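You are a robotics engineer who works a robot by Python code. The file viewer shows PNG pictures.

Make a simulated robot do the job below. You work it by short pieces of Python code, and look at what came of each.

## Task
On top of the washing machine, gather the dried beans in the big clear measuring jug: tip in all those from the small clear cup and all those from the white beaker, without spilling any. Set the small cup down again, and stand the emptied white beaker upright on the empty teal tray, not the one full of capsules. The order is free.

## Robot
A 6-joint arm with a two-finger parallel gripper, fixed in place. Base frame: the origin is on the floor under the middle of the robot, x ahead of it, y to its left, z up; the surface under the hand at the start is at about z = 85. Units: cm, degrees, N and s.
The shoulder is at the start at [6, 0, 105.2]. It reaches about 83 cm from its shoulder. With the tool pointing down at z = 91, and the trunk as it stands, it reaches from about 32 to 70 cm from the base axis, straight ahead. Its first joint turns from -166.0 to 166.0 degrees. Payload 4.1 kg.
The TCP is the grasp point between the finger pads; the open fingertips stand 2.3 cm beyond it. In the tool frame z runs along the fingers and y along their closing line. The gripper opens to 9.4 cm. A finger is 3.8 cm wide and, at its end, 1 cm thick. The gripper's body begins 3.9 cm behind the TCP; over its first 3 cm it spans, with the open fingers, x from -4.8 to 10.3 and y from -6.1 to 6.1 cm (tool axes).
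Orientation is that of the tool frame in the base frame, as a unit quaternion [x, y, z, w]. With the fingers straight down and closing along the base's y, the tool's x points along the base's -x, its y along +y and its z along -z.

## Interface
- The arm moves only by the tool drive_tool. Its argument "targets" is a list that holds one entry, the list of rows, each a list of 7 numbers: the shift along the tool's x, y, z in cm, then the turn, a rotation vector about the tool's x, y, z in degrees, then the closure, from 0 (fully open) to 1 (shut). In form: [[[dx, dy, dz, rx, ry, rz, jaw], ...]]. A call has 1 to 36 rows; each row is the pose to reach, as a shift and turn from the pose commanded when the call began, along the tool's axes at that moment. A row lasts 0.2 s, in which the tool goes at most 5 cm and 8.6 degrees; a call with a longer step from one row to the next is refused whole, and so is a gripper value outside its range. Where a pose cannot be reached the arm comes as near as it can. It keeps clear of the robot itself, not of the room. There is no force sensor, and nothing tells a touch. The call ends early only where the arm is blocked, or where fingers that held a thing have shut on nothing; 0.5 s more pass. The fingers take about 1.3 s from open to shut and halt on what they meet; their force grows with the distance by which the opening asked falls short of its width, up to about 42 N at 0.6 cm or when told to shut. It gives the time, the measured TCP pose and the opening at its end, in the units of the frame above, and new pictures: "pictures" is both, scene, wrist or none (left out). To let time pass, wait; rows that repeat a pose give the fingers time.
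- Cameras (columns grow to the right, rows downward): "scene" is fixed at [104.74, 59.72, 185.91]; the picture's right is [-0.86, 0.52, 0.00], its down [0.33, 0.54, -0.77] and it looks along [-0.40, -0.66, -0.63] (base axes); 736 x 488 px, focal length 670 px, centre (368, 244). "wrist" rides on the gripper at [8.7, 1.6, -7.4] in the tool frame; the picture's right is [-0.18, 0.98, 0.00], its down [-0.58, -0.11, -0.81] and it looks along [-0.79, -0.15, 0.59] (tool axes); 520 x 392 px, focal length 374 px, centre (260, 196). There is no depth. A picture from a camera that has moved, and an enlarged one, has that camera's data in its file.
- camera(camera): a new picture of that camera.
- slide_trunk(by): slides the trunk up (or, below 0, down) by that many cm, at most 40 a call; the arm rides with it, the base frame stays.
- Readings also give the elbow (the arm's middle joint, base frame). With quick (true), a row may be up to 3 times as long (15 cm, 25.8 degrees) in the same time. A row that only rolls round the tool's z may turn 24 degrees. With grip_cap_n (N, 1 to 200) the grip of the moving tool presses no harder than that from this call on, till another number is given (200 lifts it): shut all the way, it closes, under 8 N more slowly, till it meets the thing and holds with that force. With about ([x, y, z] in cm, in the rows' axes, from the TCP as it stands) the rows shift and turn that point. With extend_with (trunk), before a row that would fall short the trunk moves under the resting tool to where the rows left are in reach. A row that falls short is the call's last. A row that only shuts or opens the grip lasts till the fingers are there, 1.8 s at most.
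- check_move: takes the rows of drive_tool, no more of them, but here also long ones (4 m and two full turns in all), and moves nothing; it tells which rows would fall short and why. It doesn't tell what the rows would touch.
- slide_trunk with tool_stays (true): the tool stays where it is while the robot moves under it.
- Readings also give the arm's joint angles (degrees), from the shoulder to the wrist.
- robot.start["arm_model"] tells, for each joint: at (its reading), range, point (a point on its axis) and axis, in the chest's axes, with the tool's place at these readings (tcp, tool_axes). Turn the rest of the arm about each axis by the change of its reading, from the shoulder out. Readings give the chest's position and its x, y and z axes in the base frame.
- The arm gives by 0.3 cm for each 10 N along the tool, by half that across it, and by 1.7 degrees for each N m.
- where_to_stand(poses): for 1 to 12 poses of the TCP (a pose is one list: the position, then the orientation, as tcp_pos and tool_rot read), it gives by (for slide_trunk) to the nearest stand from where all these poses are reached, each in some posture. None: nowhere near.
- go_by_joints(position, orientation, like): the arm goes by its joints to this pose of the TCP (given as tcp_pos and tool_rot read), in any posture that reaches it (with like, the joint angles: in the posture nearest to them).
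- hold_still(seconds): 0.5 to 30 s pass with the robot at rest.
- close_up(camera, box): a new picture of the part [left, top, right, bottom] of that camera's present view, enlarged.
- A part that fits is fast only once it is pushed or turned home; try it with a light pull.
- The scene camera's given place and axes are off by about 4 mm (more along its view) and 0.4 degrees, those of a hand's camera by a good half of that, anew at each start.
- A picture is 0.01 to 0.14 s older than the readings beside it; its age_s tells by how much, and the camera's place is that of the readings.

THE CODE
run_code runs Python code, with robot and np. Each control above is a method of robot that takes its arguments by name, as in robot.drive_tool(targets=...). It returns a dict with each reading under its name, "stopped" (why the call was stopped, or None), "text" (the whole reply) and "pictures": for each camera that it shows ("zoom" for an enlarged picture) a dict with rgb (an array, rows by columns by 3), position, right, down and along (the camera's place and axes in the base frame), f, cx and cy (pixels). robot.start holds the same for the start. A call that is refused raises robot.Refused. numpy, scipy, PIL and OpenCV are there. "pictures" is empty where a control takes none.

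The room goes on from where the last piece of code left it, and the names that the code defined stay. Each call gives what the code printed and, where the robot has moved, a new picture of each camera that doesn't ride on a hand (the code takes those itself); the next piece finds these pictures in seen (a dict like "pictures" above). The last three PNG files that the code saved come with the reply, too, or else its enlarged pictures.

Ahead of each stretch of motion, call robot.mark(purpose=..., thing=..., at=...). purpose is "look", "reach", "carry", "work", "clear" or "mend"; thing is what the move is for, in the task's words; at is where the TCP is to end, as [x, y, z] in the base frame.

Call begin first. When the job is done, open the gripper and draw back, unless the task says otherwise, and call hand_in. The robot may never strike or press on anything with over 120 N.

Request:
begin()

```text
The code runs in /workdir/runs/start0.
t: 0.0
tcp_pos: [23.23, -27.96, 129.64]
tool_rot: [0.0, 1.0, 0.0, 0.0]
gripper_width: 9.4
joint angles: [58.6, -5.3, 0.0, 83.0, 0.0, 102.3, -58.6]
elbow: [6.47, -0.6, 136.51]
trunk travel left (down, up): [-48.2, 10.8]
chest position: [0.01, 0.01, 105.34]
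chest axes: [[1.0, 0.0004, 0.0], [-0.0004, 1.0, 0.0], [0.0, 0.0, 1.0]]
at 0 s; pictures: scene
```

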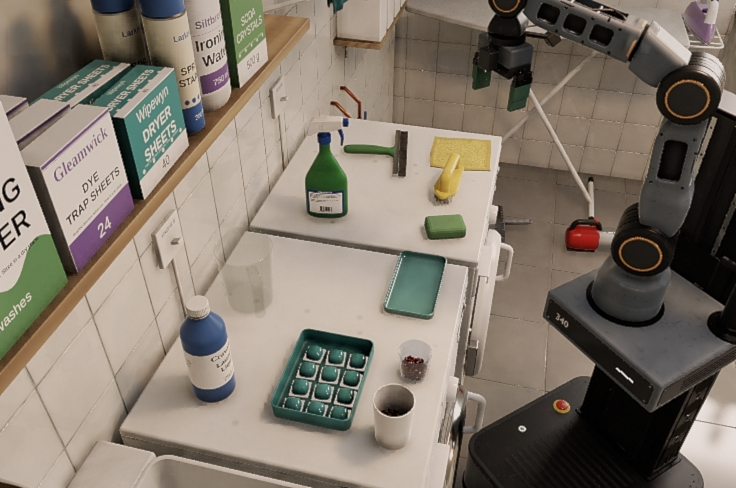

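```python
import json
print({k:v for k,v in robot.start.items() if k!='pictures'})
from PIL import Image
S=robot.start['pictures']['scene']
print({k:v for k,v in S.items() if k!='rgb'})
z1=robot.close_up(camera='scene',box=[350,325,470,460])
z2=robot.close_up(camera='scene',box=[195,220,305,330])
w=robot.camera(camera='wrist')
for n,z in [('a',z1['pictures']['zoom']),('b',z2['pictures']['zoom']),('c',w['pictures']['wrist'])]:
    print({k:v for k,v in z.items() if k!='rgb'}, z['rgb'].shape)
    Image.fromarray(z['rgb']).save(n+'.png')
```

```text
{'stopped': None, 'text': 't: 0.0\ntcp_pos: [23.23, -27.96, 129.64]\ntool_rot: [0.0, 1.0, 0.0, 0.0]\ngripper_width: 9.4\njoint angles: [58.6, -5.3, 0.0, 83.0, 0.0, 102.3, -58.6]\nelbow: [6.47, -0.6, 136.51]\ntrunk travel left (down, up): [-48.2, 10.8]\nchest position: [0.01, 0.01, 105.34]\nchest axes: [[1.0, 0.0004, 0.0], [-0.0004, 1.0, 0.0], [0.0, 0.0, 1.0]]', 't': 0.0, 'tcp_pos': [23.23, -27.96, 129.64], 'tool_rot': [0.0, 1.0, 0.0, 0.0], 'gripper_width': 9.4, 'joint angles': [58.6, -5.3, 0.0, 83.0, 0.0, 102.3, -58.6], 'elbow': [6.47, -0.6, 136.51], 'trunk travel left (down, up)': [-48.2, 10.8], 'chest position': [0.01, 0.01, 105.34], 'chest axes': [[1.0, 0.0004, 0.0], [-0.0004, 1.0, 0.0], [0.0, 0.0, 1.0]], 'arm_model': {'at': [58.56, -5.26, 0.0, 82.96, -0.01, 102.3, -58.58], 'range': [[-164.0, 164.0], [-84.0, 118.0], [0.0, 0.0], [2.0, 147.0], [-164.0, 164.0], [-115.0, 115.0], [-172.0, 172.0]], 'point': [[6.0, 0.0, -16.08], [6.0, 0.0, 0.01], [5.56, 0.73, 9.33], [6.39, -0.64, 31.42], [11.48, -8.96, 37.26], [23.15, -28.06, 42.14], [23.15, -28.06, 35.14]], 'axis': [[0.0, 0.0, -1.0], [0.8532, 0.5215, 0.0], [0.0, 0.0, 0.0], [0.8532, 0.5215, 0.0], [0.5096, -0.8336, 0.2131], [0.8532, 0.5215, -0.0001], [0.0, -0.0002, -1.0]], 'slides':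 [False, False, False, False, False, False, False], 'tcp': [23.15, -28.06, 24.44], 'tool_axes': [[-1.0, -0.0002, 0.0], [-0.0002, 1.0, -0.0002], [0.0, -0.0002, -1.0]]}}
{'position': array([104.74,  59.72, 185.91]), 'right': array([-0.856,  0.517,  0.   ]), 'down': array([ 0.3278,  0.5427, -0.7733]), 'along': array([-0.3998, -0.662 , -0.634 ]), 'f': 670.4, 'cx': 368.0, 'cy': 244.0, 'age_s': 0.099}
{'position': array([104.74,  59.72, 185.91]), 'right': array([-0.856,  0.517,  0.   ]), 'down': array([ 0.3278,  0.5427, -0.7733]), 'along': array([-0.3998, -0.662 , -0.634 ]), 'f': 2423.3, 'cx': 216.2, 'cy': -292.8, 'age_s': 0.099} (488, 736, 3)
{'position': array([104.74,  59.72, 185.91]), 'right': array([-0.856,  0.517,  0.   ]), 'down': array([ 0.3278,  0.5427, -0.7733]), 'along': array([-0.3998, -0.662 , -0.634 ]), 'f': 2974.1, 'cx': 891.5, 'cy': 106.5, 'age_s': 0.099} (488, 736, 3)
{'position': array([ 14.48, -26.41, 137.06]), 'right': array([ 1.837e-01,  9.830e-01, -2.000e-04]), 'down': array([ 0.5813, -0.1085,  0.8064]), 'along': array([ 0.7927, -0.1482, -0.5914]), 'f': 374.5, 'cx': 260.0, 'cy': 196.0, 'age_s': 0.046} (392, 520, 3)
at 0 s; pictures: a.png, b.png, c.png
```

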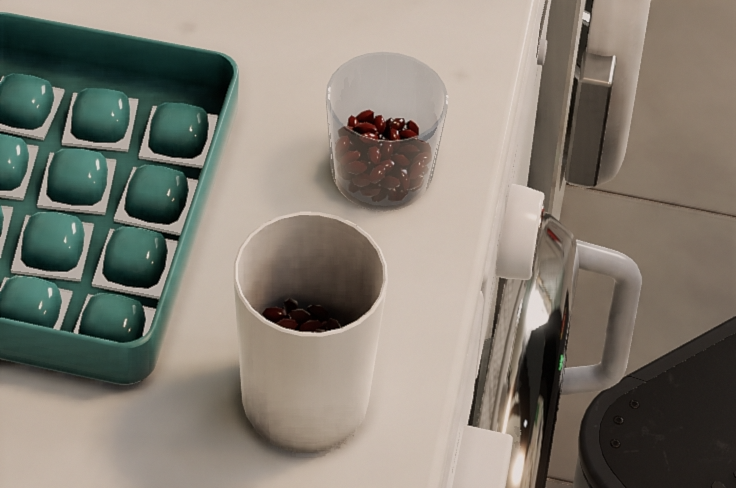

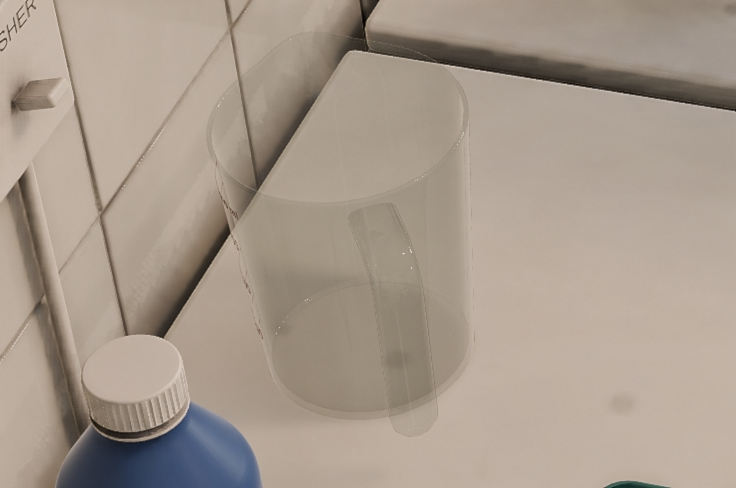

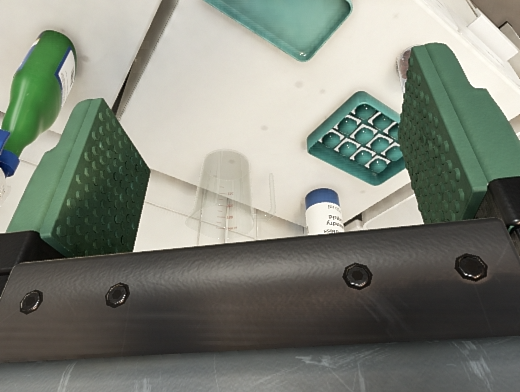

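```python
Z={}
def cu(name,cam,box):
    z=robot.close_up(camera=cam,box=box)['pictures']['zoom']; Z[name]=z
    Image.fromarray(z['rgb']).save(name+'.png'); return z
Z['a']=z1['pictures']['zoom'];Z['b']=z2['pictures']['zoom'];Z['w0']=w['pictures']['wrist'];Z['s0']=S
cu('wj','wrist',[170,120,310,250])
cu('wt','wrist',[190,0,440,190])
cu('st','scene',[230,220,490,440])
```

```text
at 0 s; pictures: wj.png, wt.png, st.png
```

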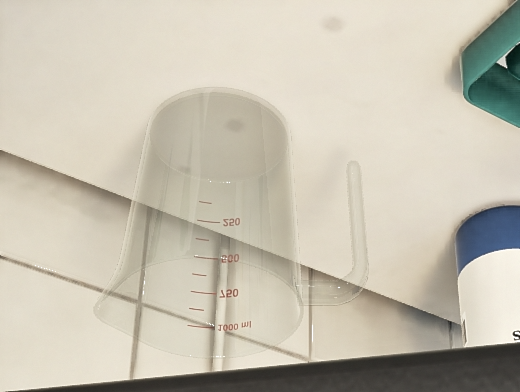

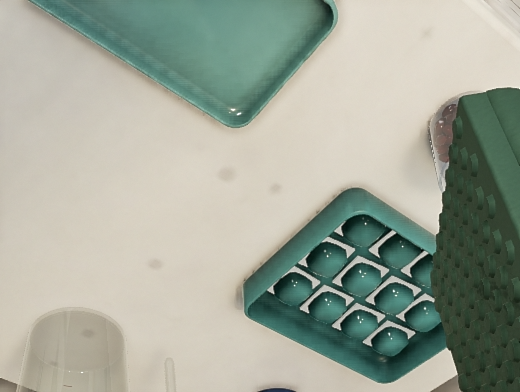

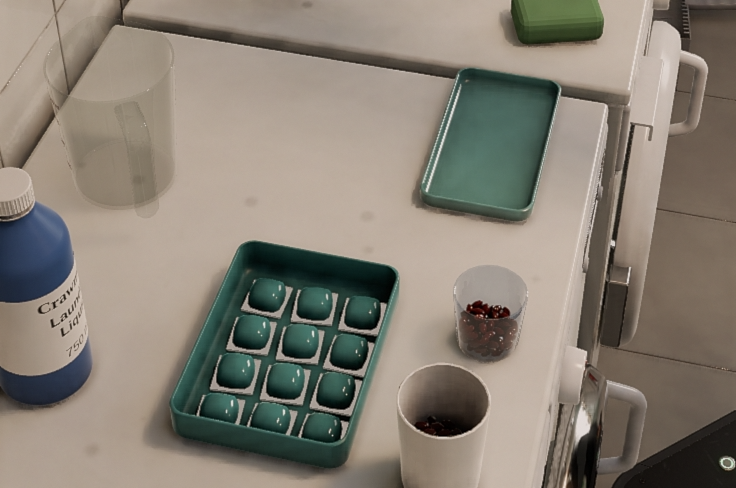

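```python
def ray(c,u,v):
    d=np.array(c['along'])+np.array(c['right'])*(u-c['cx'])/c['f']+np.array(c['down'])*(v-c['cy'])/c['f']
    return np.array(c['position'],float),d/np.linalg.norm(d)
def onz(c,u,v,z):
    o,d=ray(c,u,v); return o+d*(z-o[2])/d[2]
def proj(c,P):
    q=np.atleast_2d(P)-np.array(c['position']); zz=q@np.array(c['along'])
    return np.stack([c['cx']+c['f']*(q@np.array(c['right']))/zz,c['cy']+c['f']*(q@np.array(c['down']))/zz],-1)
def tri(*obs):
    A=np.zeros((3,3));b=np.zeros(3);rs=[]
    for c,u,v in obs:
        o,d=ray(c,u,v);M=np.eye(3)-np.outer(d,d);A+=M;b+=M@o;rs.append((o,M))
    p=np.linalg.solve(A,b);return p.round(2),[round(float(np.linalg.norm(M@(p-o))),2) for o,M in rs]
print(tri((Z['wt'],227,174),(Z['st'],367,216)))
print(tri((Z['wt'],276,188),(Z['st'],368,250)))
print(tri((Z['wt'],155,264),(Z['st'],251,202)))
print(tri((Z['wj'],333,23),(Z['b'],622,404)))
print(tri((Z['wj'],234,125),(Z['b'],398,359)))
print(tri((Z['wt'],427,33),(Z['st'],536,279)))
print('tray')
for p in [(459,69),(561,84),(530,215),(419,196)]: print(onz(Z['st'],*p,86.5))
print('caps tray')
for p in [(240,238),(403,268),(345,455),(167,412)]: print(onz(Z['st'],*p,89))
print('top')
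for p in [(246,232),(468,267),(120,430),(440,440)]: print(onz(S,*p,85))
print('bottle',onz(S,214,385,85))
from scipy.optimize import least_squares
def fitc(obs,z=None,x0=None):
    def res(p):
        zz=p[3] if z is None else z
        r=[]
        for c,pts in obs:
            for u,v in pts:
                q=onz(c,u,v,zz); r.append(np.hypot(q[0]-p[0],q[1]-p[1])-p[2])
        return r
    s=least_squares(res,x0); return s.x.round(2),np.abs(s.fun).max().round(2)
```

```text
(array([ 54.83, -26.98,  84.1 ]), [0.37, 0.37])
(array([ 56.99, -23.1 ,  84.11]), [0.35, 0.35])
(array([ 63.44, -34.46,  84.17]), [0.47, 0.47])
(array([ 63.42, -34.46,  84.14]), [0.44, 0.44])
(array([ 71.42, -42.85,  84.3 ]), [0.5, 0.5])
(array([ 45.69, -12.06,  84.  ]), [0.3, 0.3])
tray
[ 36.86176402 -37.91484697  86.5       ]
[ 29.20221515 -30.48237179  86.5       ]
[ 42.83573907 -16.79926455  86.5       ]
[ 50.352797   -24.25679652  86.5       ]
caps tray
[ 68.2129019  -25.92193819  89.        ]
[ 57.642385   -15.34235953  89.        ]
[71.6534785  -1.15493631 89.        ]
[ 81.73348679 -11.9759109   89.        ]
top
[ 64.07845004 -64.88807591  85.        ]
[ 25.87357534 -26.78867149  85.        ]
[105.66824781 -23.84348338  85.        ]
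[58.29113472  7.18040316 85.        ]
bottle [ 87.73826908 -24.72021157  85.        ]
at 0 s; pictures: none, as the robot has not moved
```

```python
cu('sc','scene',[374,320,455,401])
cu('sb','scene',[354,375,435,456])
z=cu('sj','scene',[205,220,295,322])
import cv2
g=z['rgb'].astype(float)
g=np.clip((g-cv2.GaussianBlur(g,(0,0),12))*5+128,0,255).astype(np.uint8)
Image.fromarray(g).resize((1472,976)).save('sj.png')
```

```text
at 0 s; pictures: sc.png, sb.png, sj.png
```

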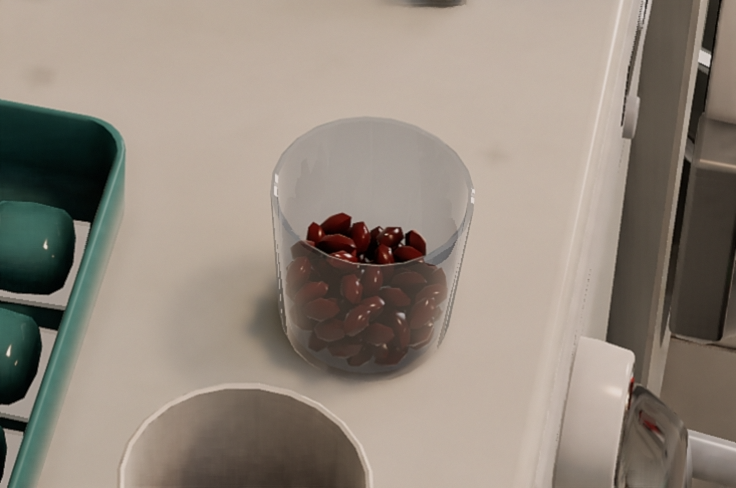

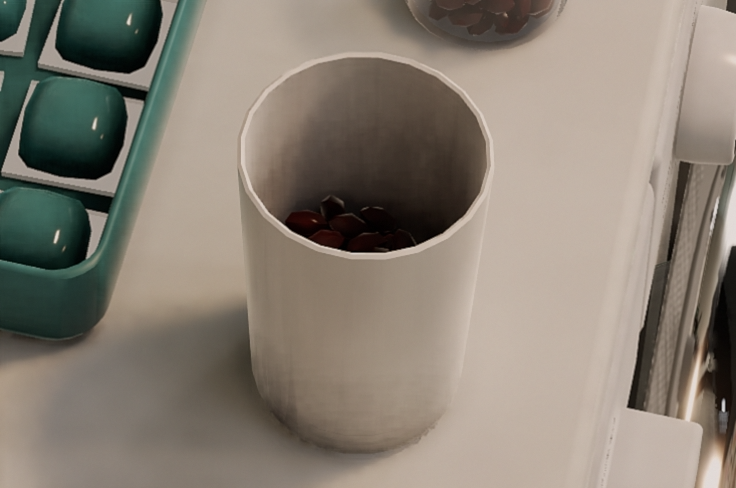

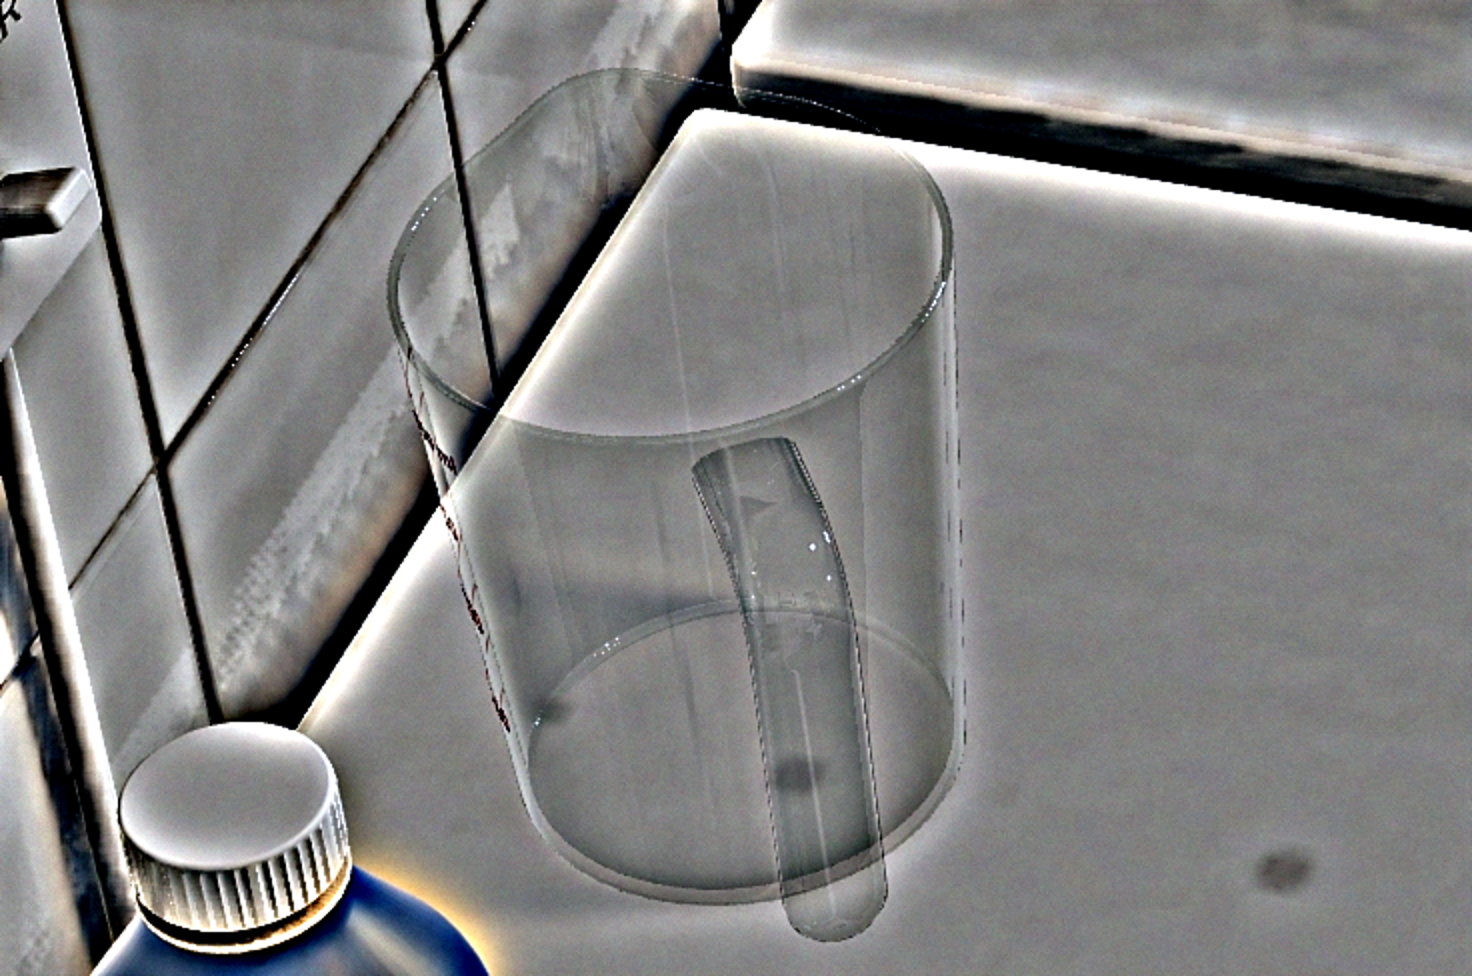

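```python
def fitv(c,rim,base,z0,x0):
    def res(p):
        r=[]
        for u,v in rim:
            q=onz(c,u,v,z0+p[4]); r.append(np.hypot(q[0]-p[0],q[1]-p[1])-p[2])
        for u,v in base:
            q=onz(c,u,v,z0); r.append(np.hypot(q[0]-p[0],q[1]-p[1])-p[3])
        return r
    s=least_squares(res,x0); return s.x.round(2),np.abs(s.fun).max().round(2)
cup_rim=[(272,185),(290,146),(330,122),(370,117),(420,128),(458,156),(475,195),(458,237),(420,259),(375,266),(325,255),(288,226)]
cup_base=[(286,335),(305,360),(335,374),(365,378),(400,372),(425,358),(440,338)]
bk_rim=[(238,155),(255,102),(300,66),(360,52),(420,62),(472,100),(494,160),(478,208),(430,248),(375,259),(315,250),(260,212)]
bk_base=[(275,418),(300,440),(330,450),(360,453),(395,448),(425,432)]
jug_rim=np.array([(388,285),(410,360),(480,412),(560,435),(650,443),(750,428),(850,388),(920,330),(953,250),(935,180),(880,130),(420,208)])/2
jug_base=np.array([(530,810),(570,865),(640,895),(720,905),(900,850),(950,795),(965,735),(900,632),(760,598),(660,615),(580,657)])/2
for z0 in (84.1,85):
    print(z0,'cup',fitv(Z['sc'],cup_rim,cup_base,z0,[53,-7,3,2.5,7]))
    print('bk',fitv(Z['sb'],bk_rim,bk_base,z0,[63,0,3,2.5,10]))
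    print('jug',fitv(Z['sj'],jug_rim,jug_base,z0,[71,-43,6,5,15]))
    print('jug w',fitv(Z['wj'],[(303,312),(290,335),(255,353),(210,358),(160,349),(270,272),(215,258),(160,263)],[(147,135),(165,101),(215,87),(262,98),(290,135),(270,170),(220,182),(170,168)],z0,[71,-43,6,5,15]))
cu('sg','scene',[440,0,570,125])
cu('ss','scene',[0,0,420,400])
```

```text
84.1 cup (array([53.22, -8.38,  3.11,  2.63,  5.95]), np.float64(0.1))
bk (array([64.49,  1.56,  3.57,  3.08,  9.88]), np.float64(0.07))
jug (array([ 71.99, -43.86,   5.97,   5.05,  14.41]), np.float64(0.14))
jug w (array([ 73.22, -44.71,   6.  ,   5.14,  14.62]), np.float64(0.1))
85 cup (array([53.68, -7.78,  3.09,  2.6 ,  5.9 ]), np.float64(0.1))
bk (array([33429.35, 44494.43, 55542.53, 55609.96,   100.91]), np.float64(0.52))
jug (array([ 72.28, -42.94,   5.91,   5.01,  14.28]), np.float64(0.14))
jug w (array([ 72.22, -44.4 ,   5.9 ,   5.05,  14.37]), np.float64(0.1))
at 0 s; pictures: sg.png, ss.png
```

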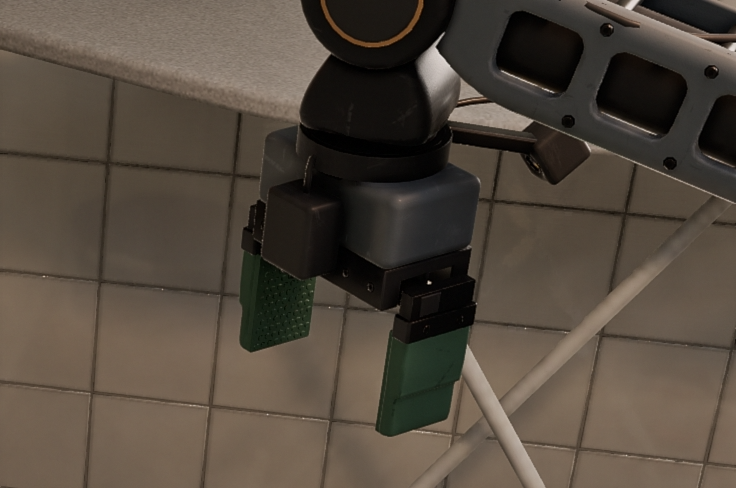

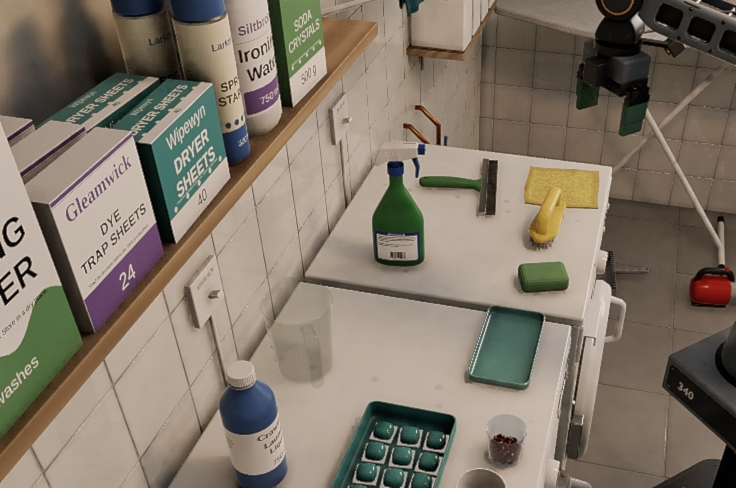

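```python
from scipy.spatial.transform import Rotation as Rot, Slerp
AM=robot.start['arm_model']
q0=np.array(AM['at']);PT=np.array(AM['point']);AX=np.array(AM['axis']);RG=np.array(AM['range'])
def fk(q,chest=(0.01,0.01,105.34),full=False):
    R=np.eye(3);t=np.zeros(3);pts=[]
    for i in range(7):
        pts.append(R@PT[i]+t+chest)
        if i==2: continue
        Ri=Rot.from_rotvec(AX[i]/np.linalg.norm(AX[i])*np.radians(q[i]-q0[i])).as_matrix()
        t=t+R@(PT[i]-Ri@PT[i]);R=R@Ri
    p=R@np.array(AM['tcp'])+t+chest;Rt=R@np.array(AM['tool_axes']).T
    return (p,Rt,pts) if full else (p,Rt)
idx=[0,1,3,4,5,6]
def ik(p,R,qi,chest=(0.01,0.01,105.34)):
    def res(x):
        q=np.zeros(7);q[idx]=x;pp,RR=fk(q,chest)
        return np.r_[pp-p,Rot.from_matrix(RR@R.T).as_rotvec()*30]
    s=least_squares(res,np.clip(np.array(qi,float)[idx],RG[idx,0]+.01,RG[idx,1]-.01),bounds=(RG[idx,0],RG[idx,1]))
    q=np.zeros(7);q[idx]=s.x;return q,np.linalg.norm(s.fun)
def RT(yaw,pitch,roll=0):
    y,p=np.radians([yaw,pitch])
    z=np.array([np.cos(y)*np.cos(p),np.sin(y)*np.cos(p),-np.sin(p)]);x=np.array([np.cos(y)*np.sin(p),np.sin(y)*np.sin(p),np.cos(p)])
    return np.stack([x,np.cross(z,x),z],1)@Rot.from_euler('z',roll,degrees=True).as_matrix()
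for j4 in (2,6,10,20,30): 
    p,R,pts=fk([0,80,0,j4,0,0,0],full=True);print(j4,np.linalg.norm(pts[5]-pts[1]))
for yaw in (-15,-25,-35,-45):
    print(yaw,'cup',ik(np.array([52.7,-7.6,88]),RT(yaw,30),[10,20,0,120,20,-50,160])[0].round(0))
for yaw in (-10,-20,-30,-45):
    print(yaw,'bk',ik(np.array([64,2,91]),RT(yaw,15),[10,20,0,120,20,-50,160])[0].round(0))
for yaw in (-45,-50,-55,-65):
    print(yaw,'tray',[np.round(a,1) for a in ik(np.array([39.2,-26.8,91]),RT(yaw,15),[40,20,0,120,20,-50,160])])
n=np.array([0.707,-0.707,0])
def onpl(c,u,v,n,d):
    o,r=ray(c,u,v);return o+r*(d-n@o)/(n@r)
print('wall pt',tri((Z['wj'],222,240),(Z['b'],60,400)))
for d in (92,94,96): print('switch',d,onpl(S,168,240,n,d).round(1),onpl(S,178,210,n,d).round(1),'shelf back',onpl(S,262,14,n,d).round(1))
for d in (76,78,80,82): print('shelf front',d,onpl(S,309,29,n,d).round(1),onpl(S,0,396,n,d).round(1))
# gripper overlay
p0=np.array(robot.start['tcp_pos']);R0=Rot.from_quat(robot.start['tool_rot']).as_matrix()
def box(x,y,z): return np.array([[a,b,c] for a in x for b in y for c in z],float)
def drawbox(im,c,B,p,R,col,s=1):
    uv=proj(c,B@R.T+p)*s
    for i in range(8):
        for k in (1,2,4):
            if not i&k: cv2.line(im,tuple(np.round(uv[i]).astype(int).tolist()),tuple(np.round(uv[i|k]).astype(int).tolist()),col,1,cv2.LINE_AA)
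im=cv2.resize((255*(Z['sg']['rgb']/255.)**0.6).astype(np.uint8),None,fx=2,fy=2,interpolation=cv2.INTER_CUBIC)
for B,col in [(box([-1.9,1.9],[4.7,5.7],[-2.3,2.3]),(255,0,0)),(box([-1.9,1.9],[-4.7,-5.7],[-2.3,2.3]),(255,0,0)),(box([-4.8,-2.8],[-1.8,1.8],[-3.9,-8]),(255,255,0)),(box([-2.3,2.3],[-5,5],[-3.9,-5.9]),(0,255,255)),(box([7.8,11],[0,3.4],[-6.3,-9.8]),(255,0,255))]:
    drawbox(im,Z['sg'],B,p0,R0,col,2)
Image.fromarray(im).save('g.png')
Image.fromarray(Z['w0']['rgb']).resize((1560,1176),Image.BICUBIC).save('w.png')
```

```text
2 65.00824879607926
6 65.18234729700785
10 65.27714454153374
20 65.16667261553683
30 64.56095295769131
-15 cup [  5.  34.   0. 131.  16. -45. 172.]
-25 cup [  2.  35.   0. 130.  28. -47. 172.]
-35 cup [ -2.  37.   0. 128.  45. -48. 167.]
-45 cup [ -5.  38.   0. 124.  61. -50. 162.]
-10 bk [ -7.  45.   0. 111.  21. -52. 172.]
-20 bk [-11.  46.   0. 109.  38. -54. 164.]
-30 bk [-14.  48.   0. 104.  53. -56. 157.]
-45 bk [-17.  52.   0.  96.  74. -62. 147.]
-45 tray [array([ 32.4,  32.1,   0. , 142.2,  16. , -68.2, 172. ]), np.float64(3.5)]
-50 tray [array([ 29.6,  32. ,   0. , 141.2,  23.9, -67.4, 172. ]), np.float64(3.0)]
-55 tray [array([ 27.1,  32.4,   0. , 140.1,  31.3, -67.3, 172. ]), np.float64(2.5)]
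-65 tray [array([ 23. ,  34.2,   0. , 137.4,  45.1, -68.3, 172. ]), np.float64(1.3)]
wall pt (array([ 86.26, -48.14,  83.77]), [0.3, 0.3])
switch 92 [ 86.2 -43.9 106.3] [ 82.4 -47.7 109.5] shelf back [ 46.7 -83.4 129.2]
switch 94 [ 85.6 -47.3 103.7] [ 81.7 -51.3 106.9] shelf back [ 44.8 -88.1 127.3]
switch 96 [ 85.  -50.8 101. ] [ 80.9 -54.9 104.4] shelf back [ 42.9 -92.9 125.4]
shelf front 76 [ 45.4 -62.1 132.6] [114.1   6.6 133.6]
shelf front 78 [ 42.7 -67.7 130.1] [114.5   4.2 131.3]
shelf front 80 [ 40.  -73.2 127.7] [114.9   1.8 128.9]
shelf front 82 [ 37.3 -78.7 125.3] [115.3  -0.6 126.5]
at 0 s; pictures: g.png, w.png
```

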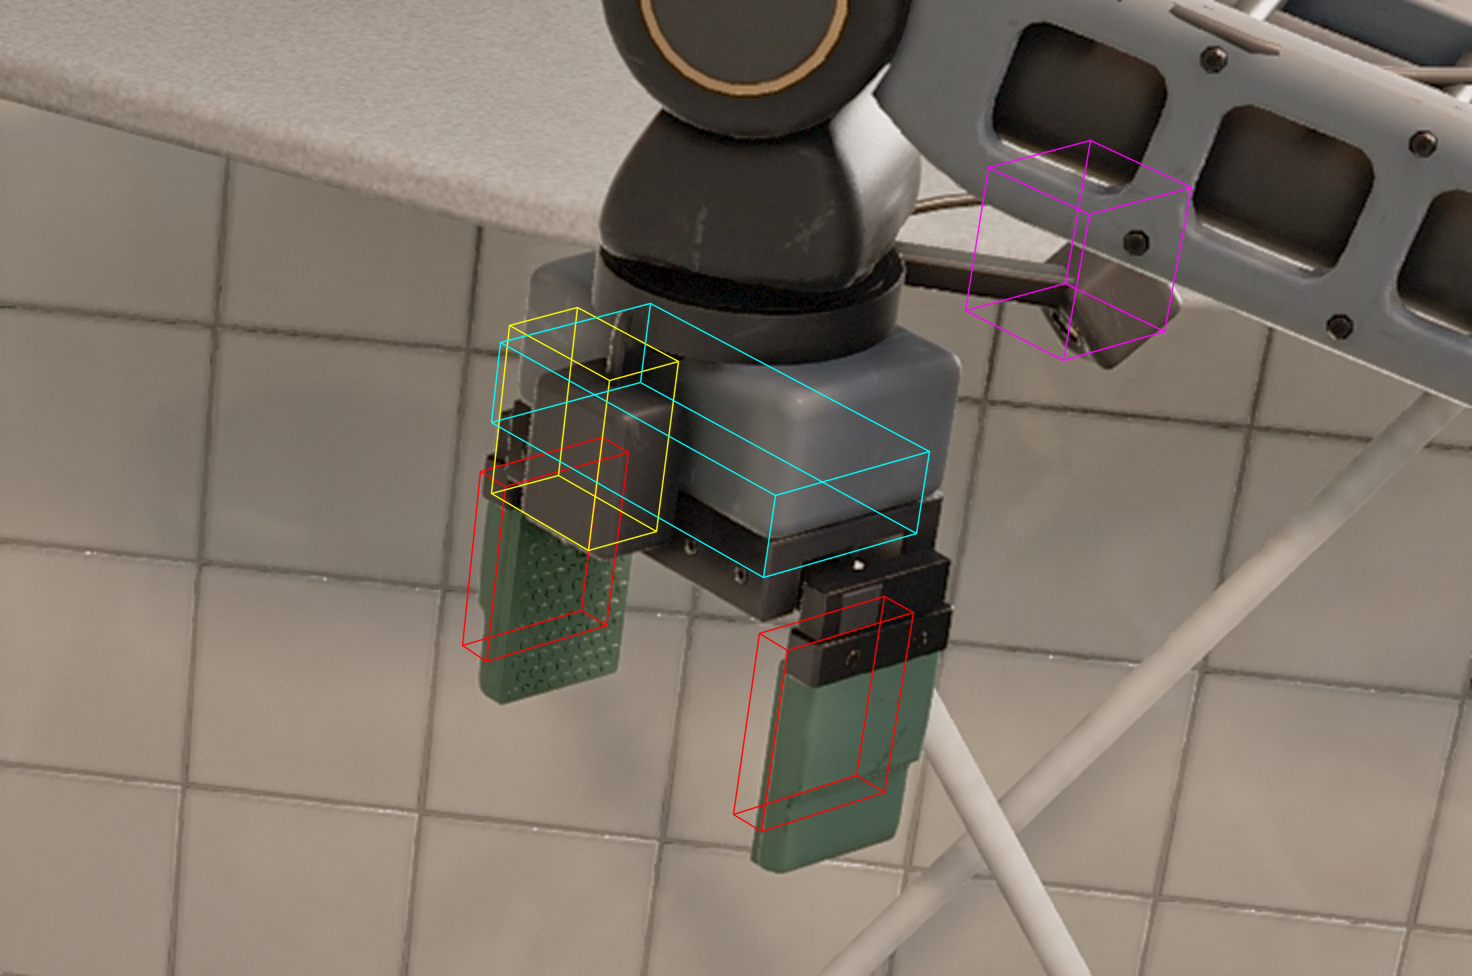

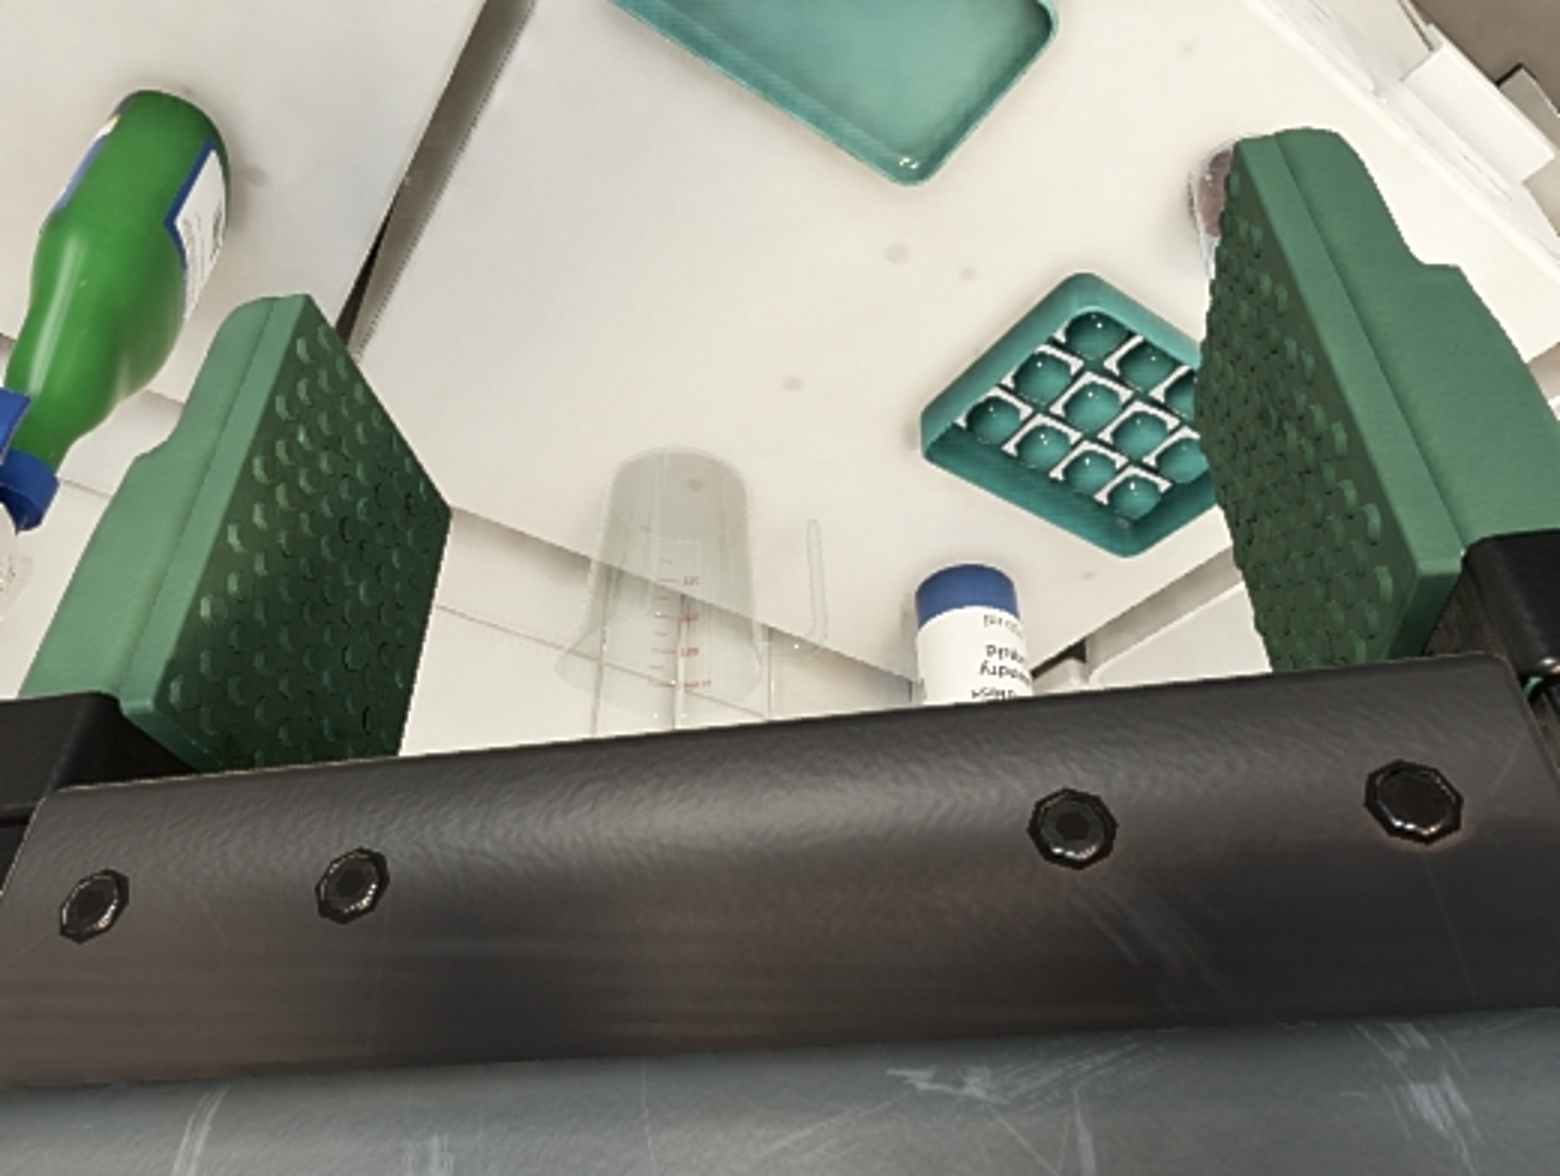

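```python
def pose(r): return np.array(r['tcp_pos'],float),Rot.from_quat(r['tool_rot']).as_matrix()
TP={k:(p0,R0) for k in Z}   # tool pose for each picture
CAM={k:('wrist' if k[0]=='w' else 'scene') for k in Z}
def corr(name,x):
    c=dict(Z[name]);M=np.stack([c['right'],c['down'],c['along']],1)
    e=x[:6] if CAM[name]=='scene' else x[6:12]
    M2=M@Rot.from_rotvec(np.radians(e[3:6])).as_matrix()
    c['position']=np.array(c['position'])+M@e[:3];c['right'],c['down'],c['along']=M2.T;return c
feat={'s1':[('wt',227,174),('st',367,216)],'s2':[('wt',276,188),('st',368,250)],'s3':[('wj',333,23),('b',622,404)],'s4':[('wj',234,125),('b',398,359)],'s5':[('wt',427,33),('sc',492,153)]}
tips=[('w0',307/3,294/3,1,-1),('w0',451/3,510/3,-1,-1),('w0',1236/3,140/3,1,1),('w0',1195/3,400/3,-1,1),('sg',251,352,-1,-1),('sg',309,335,1,-1),('sg',376,429.5,-1,1)]
def BA(show=True):
    keys=list(feat)
    X0=np.r_[np.zeros(12),85,1.6,np.concatenate([tri(*[(Z[n_],u,v) for n_,u,v in feat[k]])[0] for k in keys])]
    def res(x):
        r=list(x[:12]/np.array([.4,.4,.7,.4,.4,.4,.22,.22,.35,.22,.22,.22]))+[(x[12]-85)/1.0,(x[13]-1.6)/.3]
        for i,k in enumerate(keys):
            P=x[14+3*i:17+3*i]
            if k[0]=='s': r.append((P[2]-x[12])/.03)
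            for n_,u,v in feat[k]:
                c=corr(n_,x);s=c['f']/(670 if CAM[n_]=='scene' else 374)*0.6
                r+=list((proj(c,P)[0]-[u,v])/s)
        for n_,u,v,sx,sy in tips:
            c=corr(n_,x);s=c['f']/670*0.6 if CAM[n_]=='scene' else c['f']/374*2
            p,R=TP[n_];r+=list((proj(c,p+R@[sx*x[13],sy*4.7,2.3])[0]-[u,v])/s)
        return np.array(r)
    s=least_squares(res,X0);sd=np.sqrt(np.diag(np.linalg.inv(s.jac.T@s.jac)))
    if show: print('cal',s.x[:14].round(2),'sd z',sd[12].round(2),'max res',np.abs(s.fun).max().round(2));print(dict(zip(keys,s.x[14:].reshape(-1,3).round(2).tolist())))
    return s.x
X=BA();z0=X[12];C=lambda n_:corr(n_,X)
jw_rim=[(303,312),(290,335),(255,353),(210,358),(160,349),(270,272),(215,258),(160,263)];jw_base=[(147,135),(165,101),(215,87),(262,98),(290,135),(270,170),(220,182),(170,168)]
print('cup',fitv(C('sc'),cup_rim,cup_base,z0,[53,-8,3,2.5,6]))
print('bk',fitv(C('sb'),bk_rim,bk_base,z0,[64.5,1,3.5,3,10]))
print('jug',fitv(C('sj'),jug_rim,jug_base,z0,[72,-44,6,5,14.5]))
print('jug w',fitv(C('wj'),jw_rim,jw_base,z0,[72,-44,6,5,14.5]))
print('handle end',tri((C('wj'),353,160),(C('sj'),417,467)),'handle root',tri((C('wj'),303,295),(C('sj'),373,229)),'spout',tri((C('wj'),95,312),(C('sj'),300,36)))
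print('tray',[onz(C('st'),*p,z0+1.5).round(1) for p in [(459,69),(561,84),(530,215),(419,196)]])
print('caps corner',tri((C('w0'),923/3,458/3),(C('st'),243,241)))
print('bottle',onz(C('s0'),214,385,z0))
```

```text
cal [-6.000e-02 -2.000e-01 -3.000e-02  3.600e-01 -1.100e-01 -1.400e-01
  1.200e-01  4.000e-02  3.200e-01 -4.000e-02 -2.000e-02  1.500e-01
  8.505e+01  1.760e+00] sd z 0.27 max res 1.27
{'s1': [54.66, -27.18, 85.05], 's2': [56.8, -23.35, 85.05], 's3': [63.23, -34.58, 85.05], 's4': [71.26, -42.97, 85.06], 's5': [45.6, -12.5, 85.06]}
cup (array([53.16, -8.98,  3.12,  2.62,  5.92]), np.float64(0.09))
bk (array([64.41,  1.03,  3.57,  3.05,  9.8 ]), np.float64(0.07))
jug (array([ 71.97, -44.45,   5.98,   5.06,  14.3 ]), np.float64(0.12))
jug w (array([ 72.34, -44.29,   5.88,   5.03,  14.31]), np.float64(0.09))
handle end (array([ 73.48, -35.15,  87.75]), [0.13, 0.13]) handle root (array([ 72.89, -38.39,  98.62]), [0.08, 0.08]) spout (array([ 70.84, -51.11,  99.57]), [0.01, 0.01])
tray [array([ 36.2, -39.6,  86.6]), array([ 28.4, -32.1,  86.6]), array([ 42.2, -18.2,  86.6]), array([ 49.8, -25.7,  86.6])]
caps corner (array([ 67.62, -27.1 ,  88.68]), [0.0, 0.0])
bottle [ 87.49257483 -25.90360156  85.05401955]
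at 0 s; pictures: none, as the robot has not moved
```

```python
np.set_printoptions(suppress=True,linewidth=170)
Wc=np.array([[-0.18,0.98,0],[-0.58,-0.11,-0.81],[-0.79,-0.15,0.59]])
camB=box([-1.4,1.4],[-1.4,1.4],[-2.8,0.1])@Wc+[8.7,1.6,-7.4]
def gboxes(wd):
    h=wd/2
    return [box([-1.9,1.9],[h,h+1.2],[-2.3,2.3]),box([-1.9,1.9],[-h,-h-1.2],[-2.3,2.3]),box([-2,2],[h,h+1.45],[-2.3,-4.5]),box([-2,2],[-h,-h-1.45],[-2.3,-4.5]),
     box([-4.8,-2.8],[-1.7,1.7],[-4.6,-8.9]),box([-2.5,2.5],[-4.5,4.5],[-3.9,-5.9]),box([-2.9,2.9],[-5.1,5.1],[-5.9,-9.7]),box([-3.3,3.3],[-3.3,3.3],[-9.7,-14]),camB,box([3,9],[0,2.2],[-8.3,-10.3])]
im=cv2.resize((255*(Z['sg']['rgb']/255.)**0.6).astype(np.uint8),None,fx=2,fy=2,interpolation=cv2.INTER_CUBIC)
for i,B in enumerate(gboxes(9.4)): drawbox(im,C('sg'),B,p0,R0,[(255,0,0),(255,255,0),(0,255,255)][i%3],2)
Image.fromarray(im).save('g.png')
def samp(B,n=9):
    t=np.linspace(0,1,n);g=np.array([[a,b,c] for a in t for b in t for c in t if min(a,b,c)==0 or max(a,b,c)==1])
    return B[0]+g@np.array([B[4]-B[0],B[2]-B[0],B[1]-B[0]])
JC=np.array([72.15,-44.37]);JZ=99.4;JR=5.93
def jugdist(P):
    d=P[:,:2]-JC;r=np.hypot(*d.T);h=P[:,2]-JZ
    hd=np.array([.14,.99]);s=d@hd;l=d@[hd[1],-hd[0]]
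    rr=JR+np.minimum(h,0)*0.06+1.0*np.clip((-s/np.maximum(r,1e-6)-.88)/.12,0,1)
    d1=np.hypot(r-rr,np.maximum(h,0))
    d2=np.sqrt(np.maximum(np.abs(s-7.8)-2.1,0)**2+np.maximum(np.abs(l)-1.2,0)**2+np.maximum(h+.3,0)**2)
    return np.minimum(d1,d2)
class V: pass
def vessel(al,hT,d,H,r1,r0):
    v=V();a=np.radians(al);v.al=al;v.a=np.array([np.cos(a),0,-np.sin(a)]);v.f=np.array([np.sin(a),0,np.cos(a)])
    v.base=d*v.f-hT*v.a;v.top=v.base+H*v.a;v.r=r1;v.r0=r0;v.hT=hT;v.d=d;v.H=H
    an=np.linspace(0,2*np.pi,36,endpoint=False);ring=np.outer(np.cos(an),v.f)+np.outer(np.sin(an),[0,1,0]);v.ring=ring
    v.own=np.concatenate([v.base+t*H*v.a+(r0+(r1-r0)*t)*ring for t in np.linspace(0,1,12)])
    v.grip=np.concatenate([samp(B) for B in gboxes(2*r1-.2)]);v.pts=np.r_[v.own,v.grip];return v
def pourpose(v,yaw,pitch,roll,k,clr=1.2,near=0.0,minlip=1.5):
    R=RT(yaw,pitch,roll);a=R@v.a;th=np.degrees(np.arccos(a[2]))
    if abs(roll)<1e-6: u=-R[:,1]
    else: u=np.r_[a[:2],0]/np.hypot(*a[:2])
    l=u*np.cos(np.radians(th))-np.array([0,0,1])*np.sin(np.radians(th))
    lip=R@v.top+v.r*l
    tgt=np.r_[JC-k*u[:2]-near*np.array([.83,-.557]),JZ+minlip];p=tgt-lip;p[2]+=8;P=v.pts@R.T
    while p[2]+lip[2]>JZ+minlip and jugdist(P+p-[0,0,.1]).min()>clr: p[2]-=.1
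    psi=np.degrees(np.arcsin(l@(R@v.f)))
    return p,R,th,p[2]+lip[2]-JZ,psi,np.degrees(np.arctan2(u[1],u[0]))
cupV=vessel(24,3.25,0.8,5.92,3.12,2.62);bkV=vessel(13,5.9,1.0,9.8,3.57,3.05)
for v,sch in [(cupV,[(24,-20,3.5),(23,-45,2.8),(20,-70,2.2),(17,-90,2),(12,-110,1.8),(6,-125,1.5),(0,-140,1.2)]),(bkV,[(13,-20,4),(13,-45,3.2),(13,-70,2.6),(13,-90,2.4),(12,-110,2.2),(9,-125,1.8),(5,-140,1.4)])]:
  for yaw in (-50,-58):
    q=[28,70,0,40,80,-25,80]
    for pit,ro,k in sch:
        p,R,th,lh,psi,ua=pourpose(v,yaw,pit,ro,k,near=.5);q,e=ik(p,R,q)
        print(yaw,pit,ro,p.round(1),'tilt %.0f lip %.1f psi %.0f dir %.0f'%(th,lh,psi,ua),q.round(0),'err %.2f'%e,'wr %.1f'%np.linalg.norm(p-17.7*R[:,2]-[6,0,105.34]),'wall %.1f'%((v.pts@R.T+p)@n).max())
```

```text
-50 24 -20 [ 65.9 -48.6 104.6] tilt 18 lip 6.7 psi 4 dir 44 [ 36.  58.   0.  51. 115. -14.  50.] err 0.00 wr 61.7 wall 84.9
-50 23 -45 [ 66.7 -49.  105.5] tilt 41 lip 6.0 psi 8 dir 51 [ 36.  59.   0.  46. 121. -15.  19.] err 0.00 wr 62.5 wall 85.5
-50 20 -70 [ 67.9 -48.8 105.6] tilt 64 lip 4.4 psi 12 dir 58 [ 35.  61.   0.  44. 110. -15.   4.] err 0.00 wr 62.9 wall 86.4
-50 17 -90 [ 68.8 -48.2 105.4] tilt 83 lip 3.0 psi 16 dir 63 [ 34.  63.   0.  44.  95. -15.  -1.] err 0.00 wr 63.0 wall 86.9
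-50 12 -110 [ 69.7 -47.2 104.8] tilt 103 lip 1.5 psi 20 dir 68 [ 33.  63.   0.  46.  69. -18.   5.] err 0.00 wr 62.6 wall 87.0
-50 6 -125 [ 70.3 -46.  105.3] tilt 119 lip 1.6 psi 22 dir 72 [ 31.  63.   0.  48.  52. -24.   8.] err 0.00 wr 62.2 wall 86.6
-50 0 -140 [ 70.9 -44.6 108.4] tilt 134 lip 4.7 psi 26 dir 75 [ 30.  61.   0.  50.  45. -29.  -1.] err 0.00 wr 61.9 wall 85.9
-58 24 -20 [ 65.3 -47.8 104.6] tilt 18 lip 6.7 psi 4 dir 36 [ 34.  57.   0.  52. 107. -23.  62.] err 0.00 wr 61.5 wall 84.0
-58 23 -45 [ 66.1 -48.2 105.5] tilt 41 lip 6.0 psi 8 dir 43 [ 34.  59.   0.  48. 110. -24.  33.] err 0.00 wr 62.3 wall 84.8
-58 20 -70 [ 67.2 -48.2 105.6] tilt 64 lip 4.4 psi 12 dir 50 [ 33.  61.   0.  44. 104. -24.  13.] err 0.00 wr 62.9 wall 85.3
-58 17 -90 [ 68.2 -47.8 105.4] tilt 83 lip 3.0 psi 16 dir 55 [ 32.  63.   0.  43.  96. -25.   1.] err 0.00 wr 63.1 wall 85.9
-58 12 -110 [ 69.3 -46.9 105. ] tilt 103 lip 1.7 psi 20 dir 60 [ 31.  65.   0.  43.  82. -27.  -5.] err 0.00 wr 63.0 wall 86.2
-58 6 -125 [ 70.1 -45.7 105.3] tilt 119 lip 1.6 psi 22 dir 64 [ 29.  65.   0.  44.  68. -31.  -6.] err 0.00 wr 62.9 wall 86.1
-58 0 -140 [ 70.8 -44.4 108.4] tilt 134 lip 4.7 psi 26 dir 67 [ 28.  64.   0.  44.  61. -35. -16.] err 0.00 wr 62.8 wall 85.6
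-50 13 -20 [ 64.6 -49.2 104.3] tilt 19 lip 7.4 psi 2 dir 42 [ 37.  56.   0.  61.  45. -18. 120.] err 0.00 wr 59.7 wall 85.1
-50 13 -45 [ 65.  -49.5 105.3] tilt 44 lip 6.2 psi 5 dir 45 [ 37.  56.   0.  58.  50. -17.  89.] err 0.00 wr 60.2 wall 85.5
-50 13 -70 [ 66.  -49.2 105.4] tilt 68 lip 4.0 psi 9 dir 49 [ 36.  57.   0.  55.  55. -16.  59.] err 0.00 wr 60.8 wall 85.8
-50 13 -90 [ 67.  -48.7 105.7] tilt 87 lip 2.7 psi 13 dir 53 [ 35.  59.   0.  53.  62. -16.  33.] err 0.00 wr 61.4 wall 86.6
-50 12 -110 [ 68.3 -47.7 105.8] tilt 106 lip 1.6 psi 17 dir 58 [ 34.  60.   0.  50.  64. -18.  11.] err 0.00 wr 61.8 wall 87.2
-50 9 -125 [ 69.4 -46.4 106.2] tilt 121 lip 1.4 psi 19 dir 61 [ 32.  61.   0.  50.  58. -21.   2.] err 0.00 wr 61.8 wall 87.2
-50 5 -140 [ 70.4 -44.8 106.5] tilt 136 lip 1.6 psi 22 dir 65 [ 31.  61.   0.  51.  51. -25.  -6.] err 0.00 wr 61.6 wall 86.7
-58 13 -20 [ 64.  -48.2 104.3] tilt 19 lip 7.4 psi 2 dir 34 [ 34.  55.   0.  62.  62. -26. 106.] err 0.00 wr 59.3 wall 84.1
-58 13 -45 [ 64.3 -48.5 105.2] tilt 44 lip 6.1 psi 5 dir 37 [ 35.  55.   0.  60.  66. -25.  77.] err 0.00 wr 59.8 wall 84.7
-58 13 -70 [ 65.3 -48.3 105.4] tilt 68 lip 4.0 psi 9 dir 41 [ 34.  57.   0.  57.  70. -25.  48.] err 0.00 wr 60.6 wall 85.2
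-58 13 -90 [ 66.4 -48.  105.7] tilt 87 lip 2.7 psi 13 dir 45 [ 33.  58.   0.  53.  75. -25.  23.] err 0.00 wr 61.3 wall 85.4
-58 12 -110 [ 67.8 -47.2 105.8] tilt 106 lip 1.6 psi 17 dir 50 [ 32.  61.   0.  49.  77. -26.   1.] err 0.00 wr 62.0 wall 85.8
-58 9 -125 [ 69.1 -46.  106.2] tilt 121 lip 1.4 psi 19 dir 53 [ 30.  62.   0.  47.  73. -29. -11.] err 0.00 wr 62.3 wall 86.1
-58 5 -140 [ 70.3 -44.6 107.6] tilt 136 lip 2.7 psi 22 dir 57 [ 28.  63.   0.  46.  68. -32. -22.] err 0.00 wr 62.6 wall 86.0
at 0 s; pictures: g.png
```

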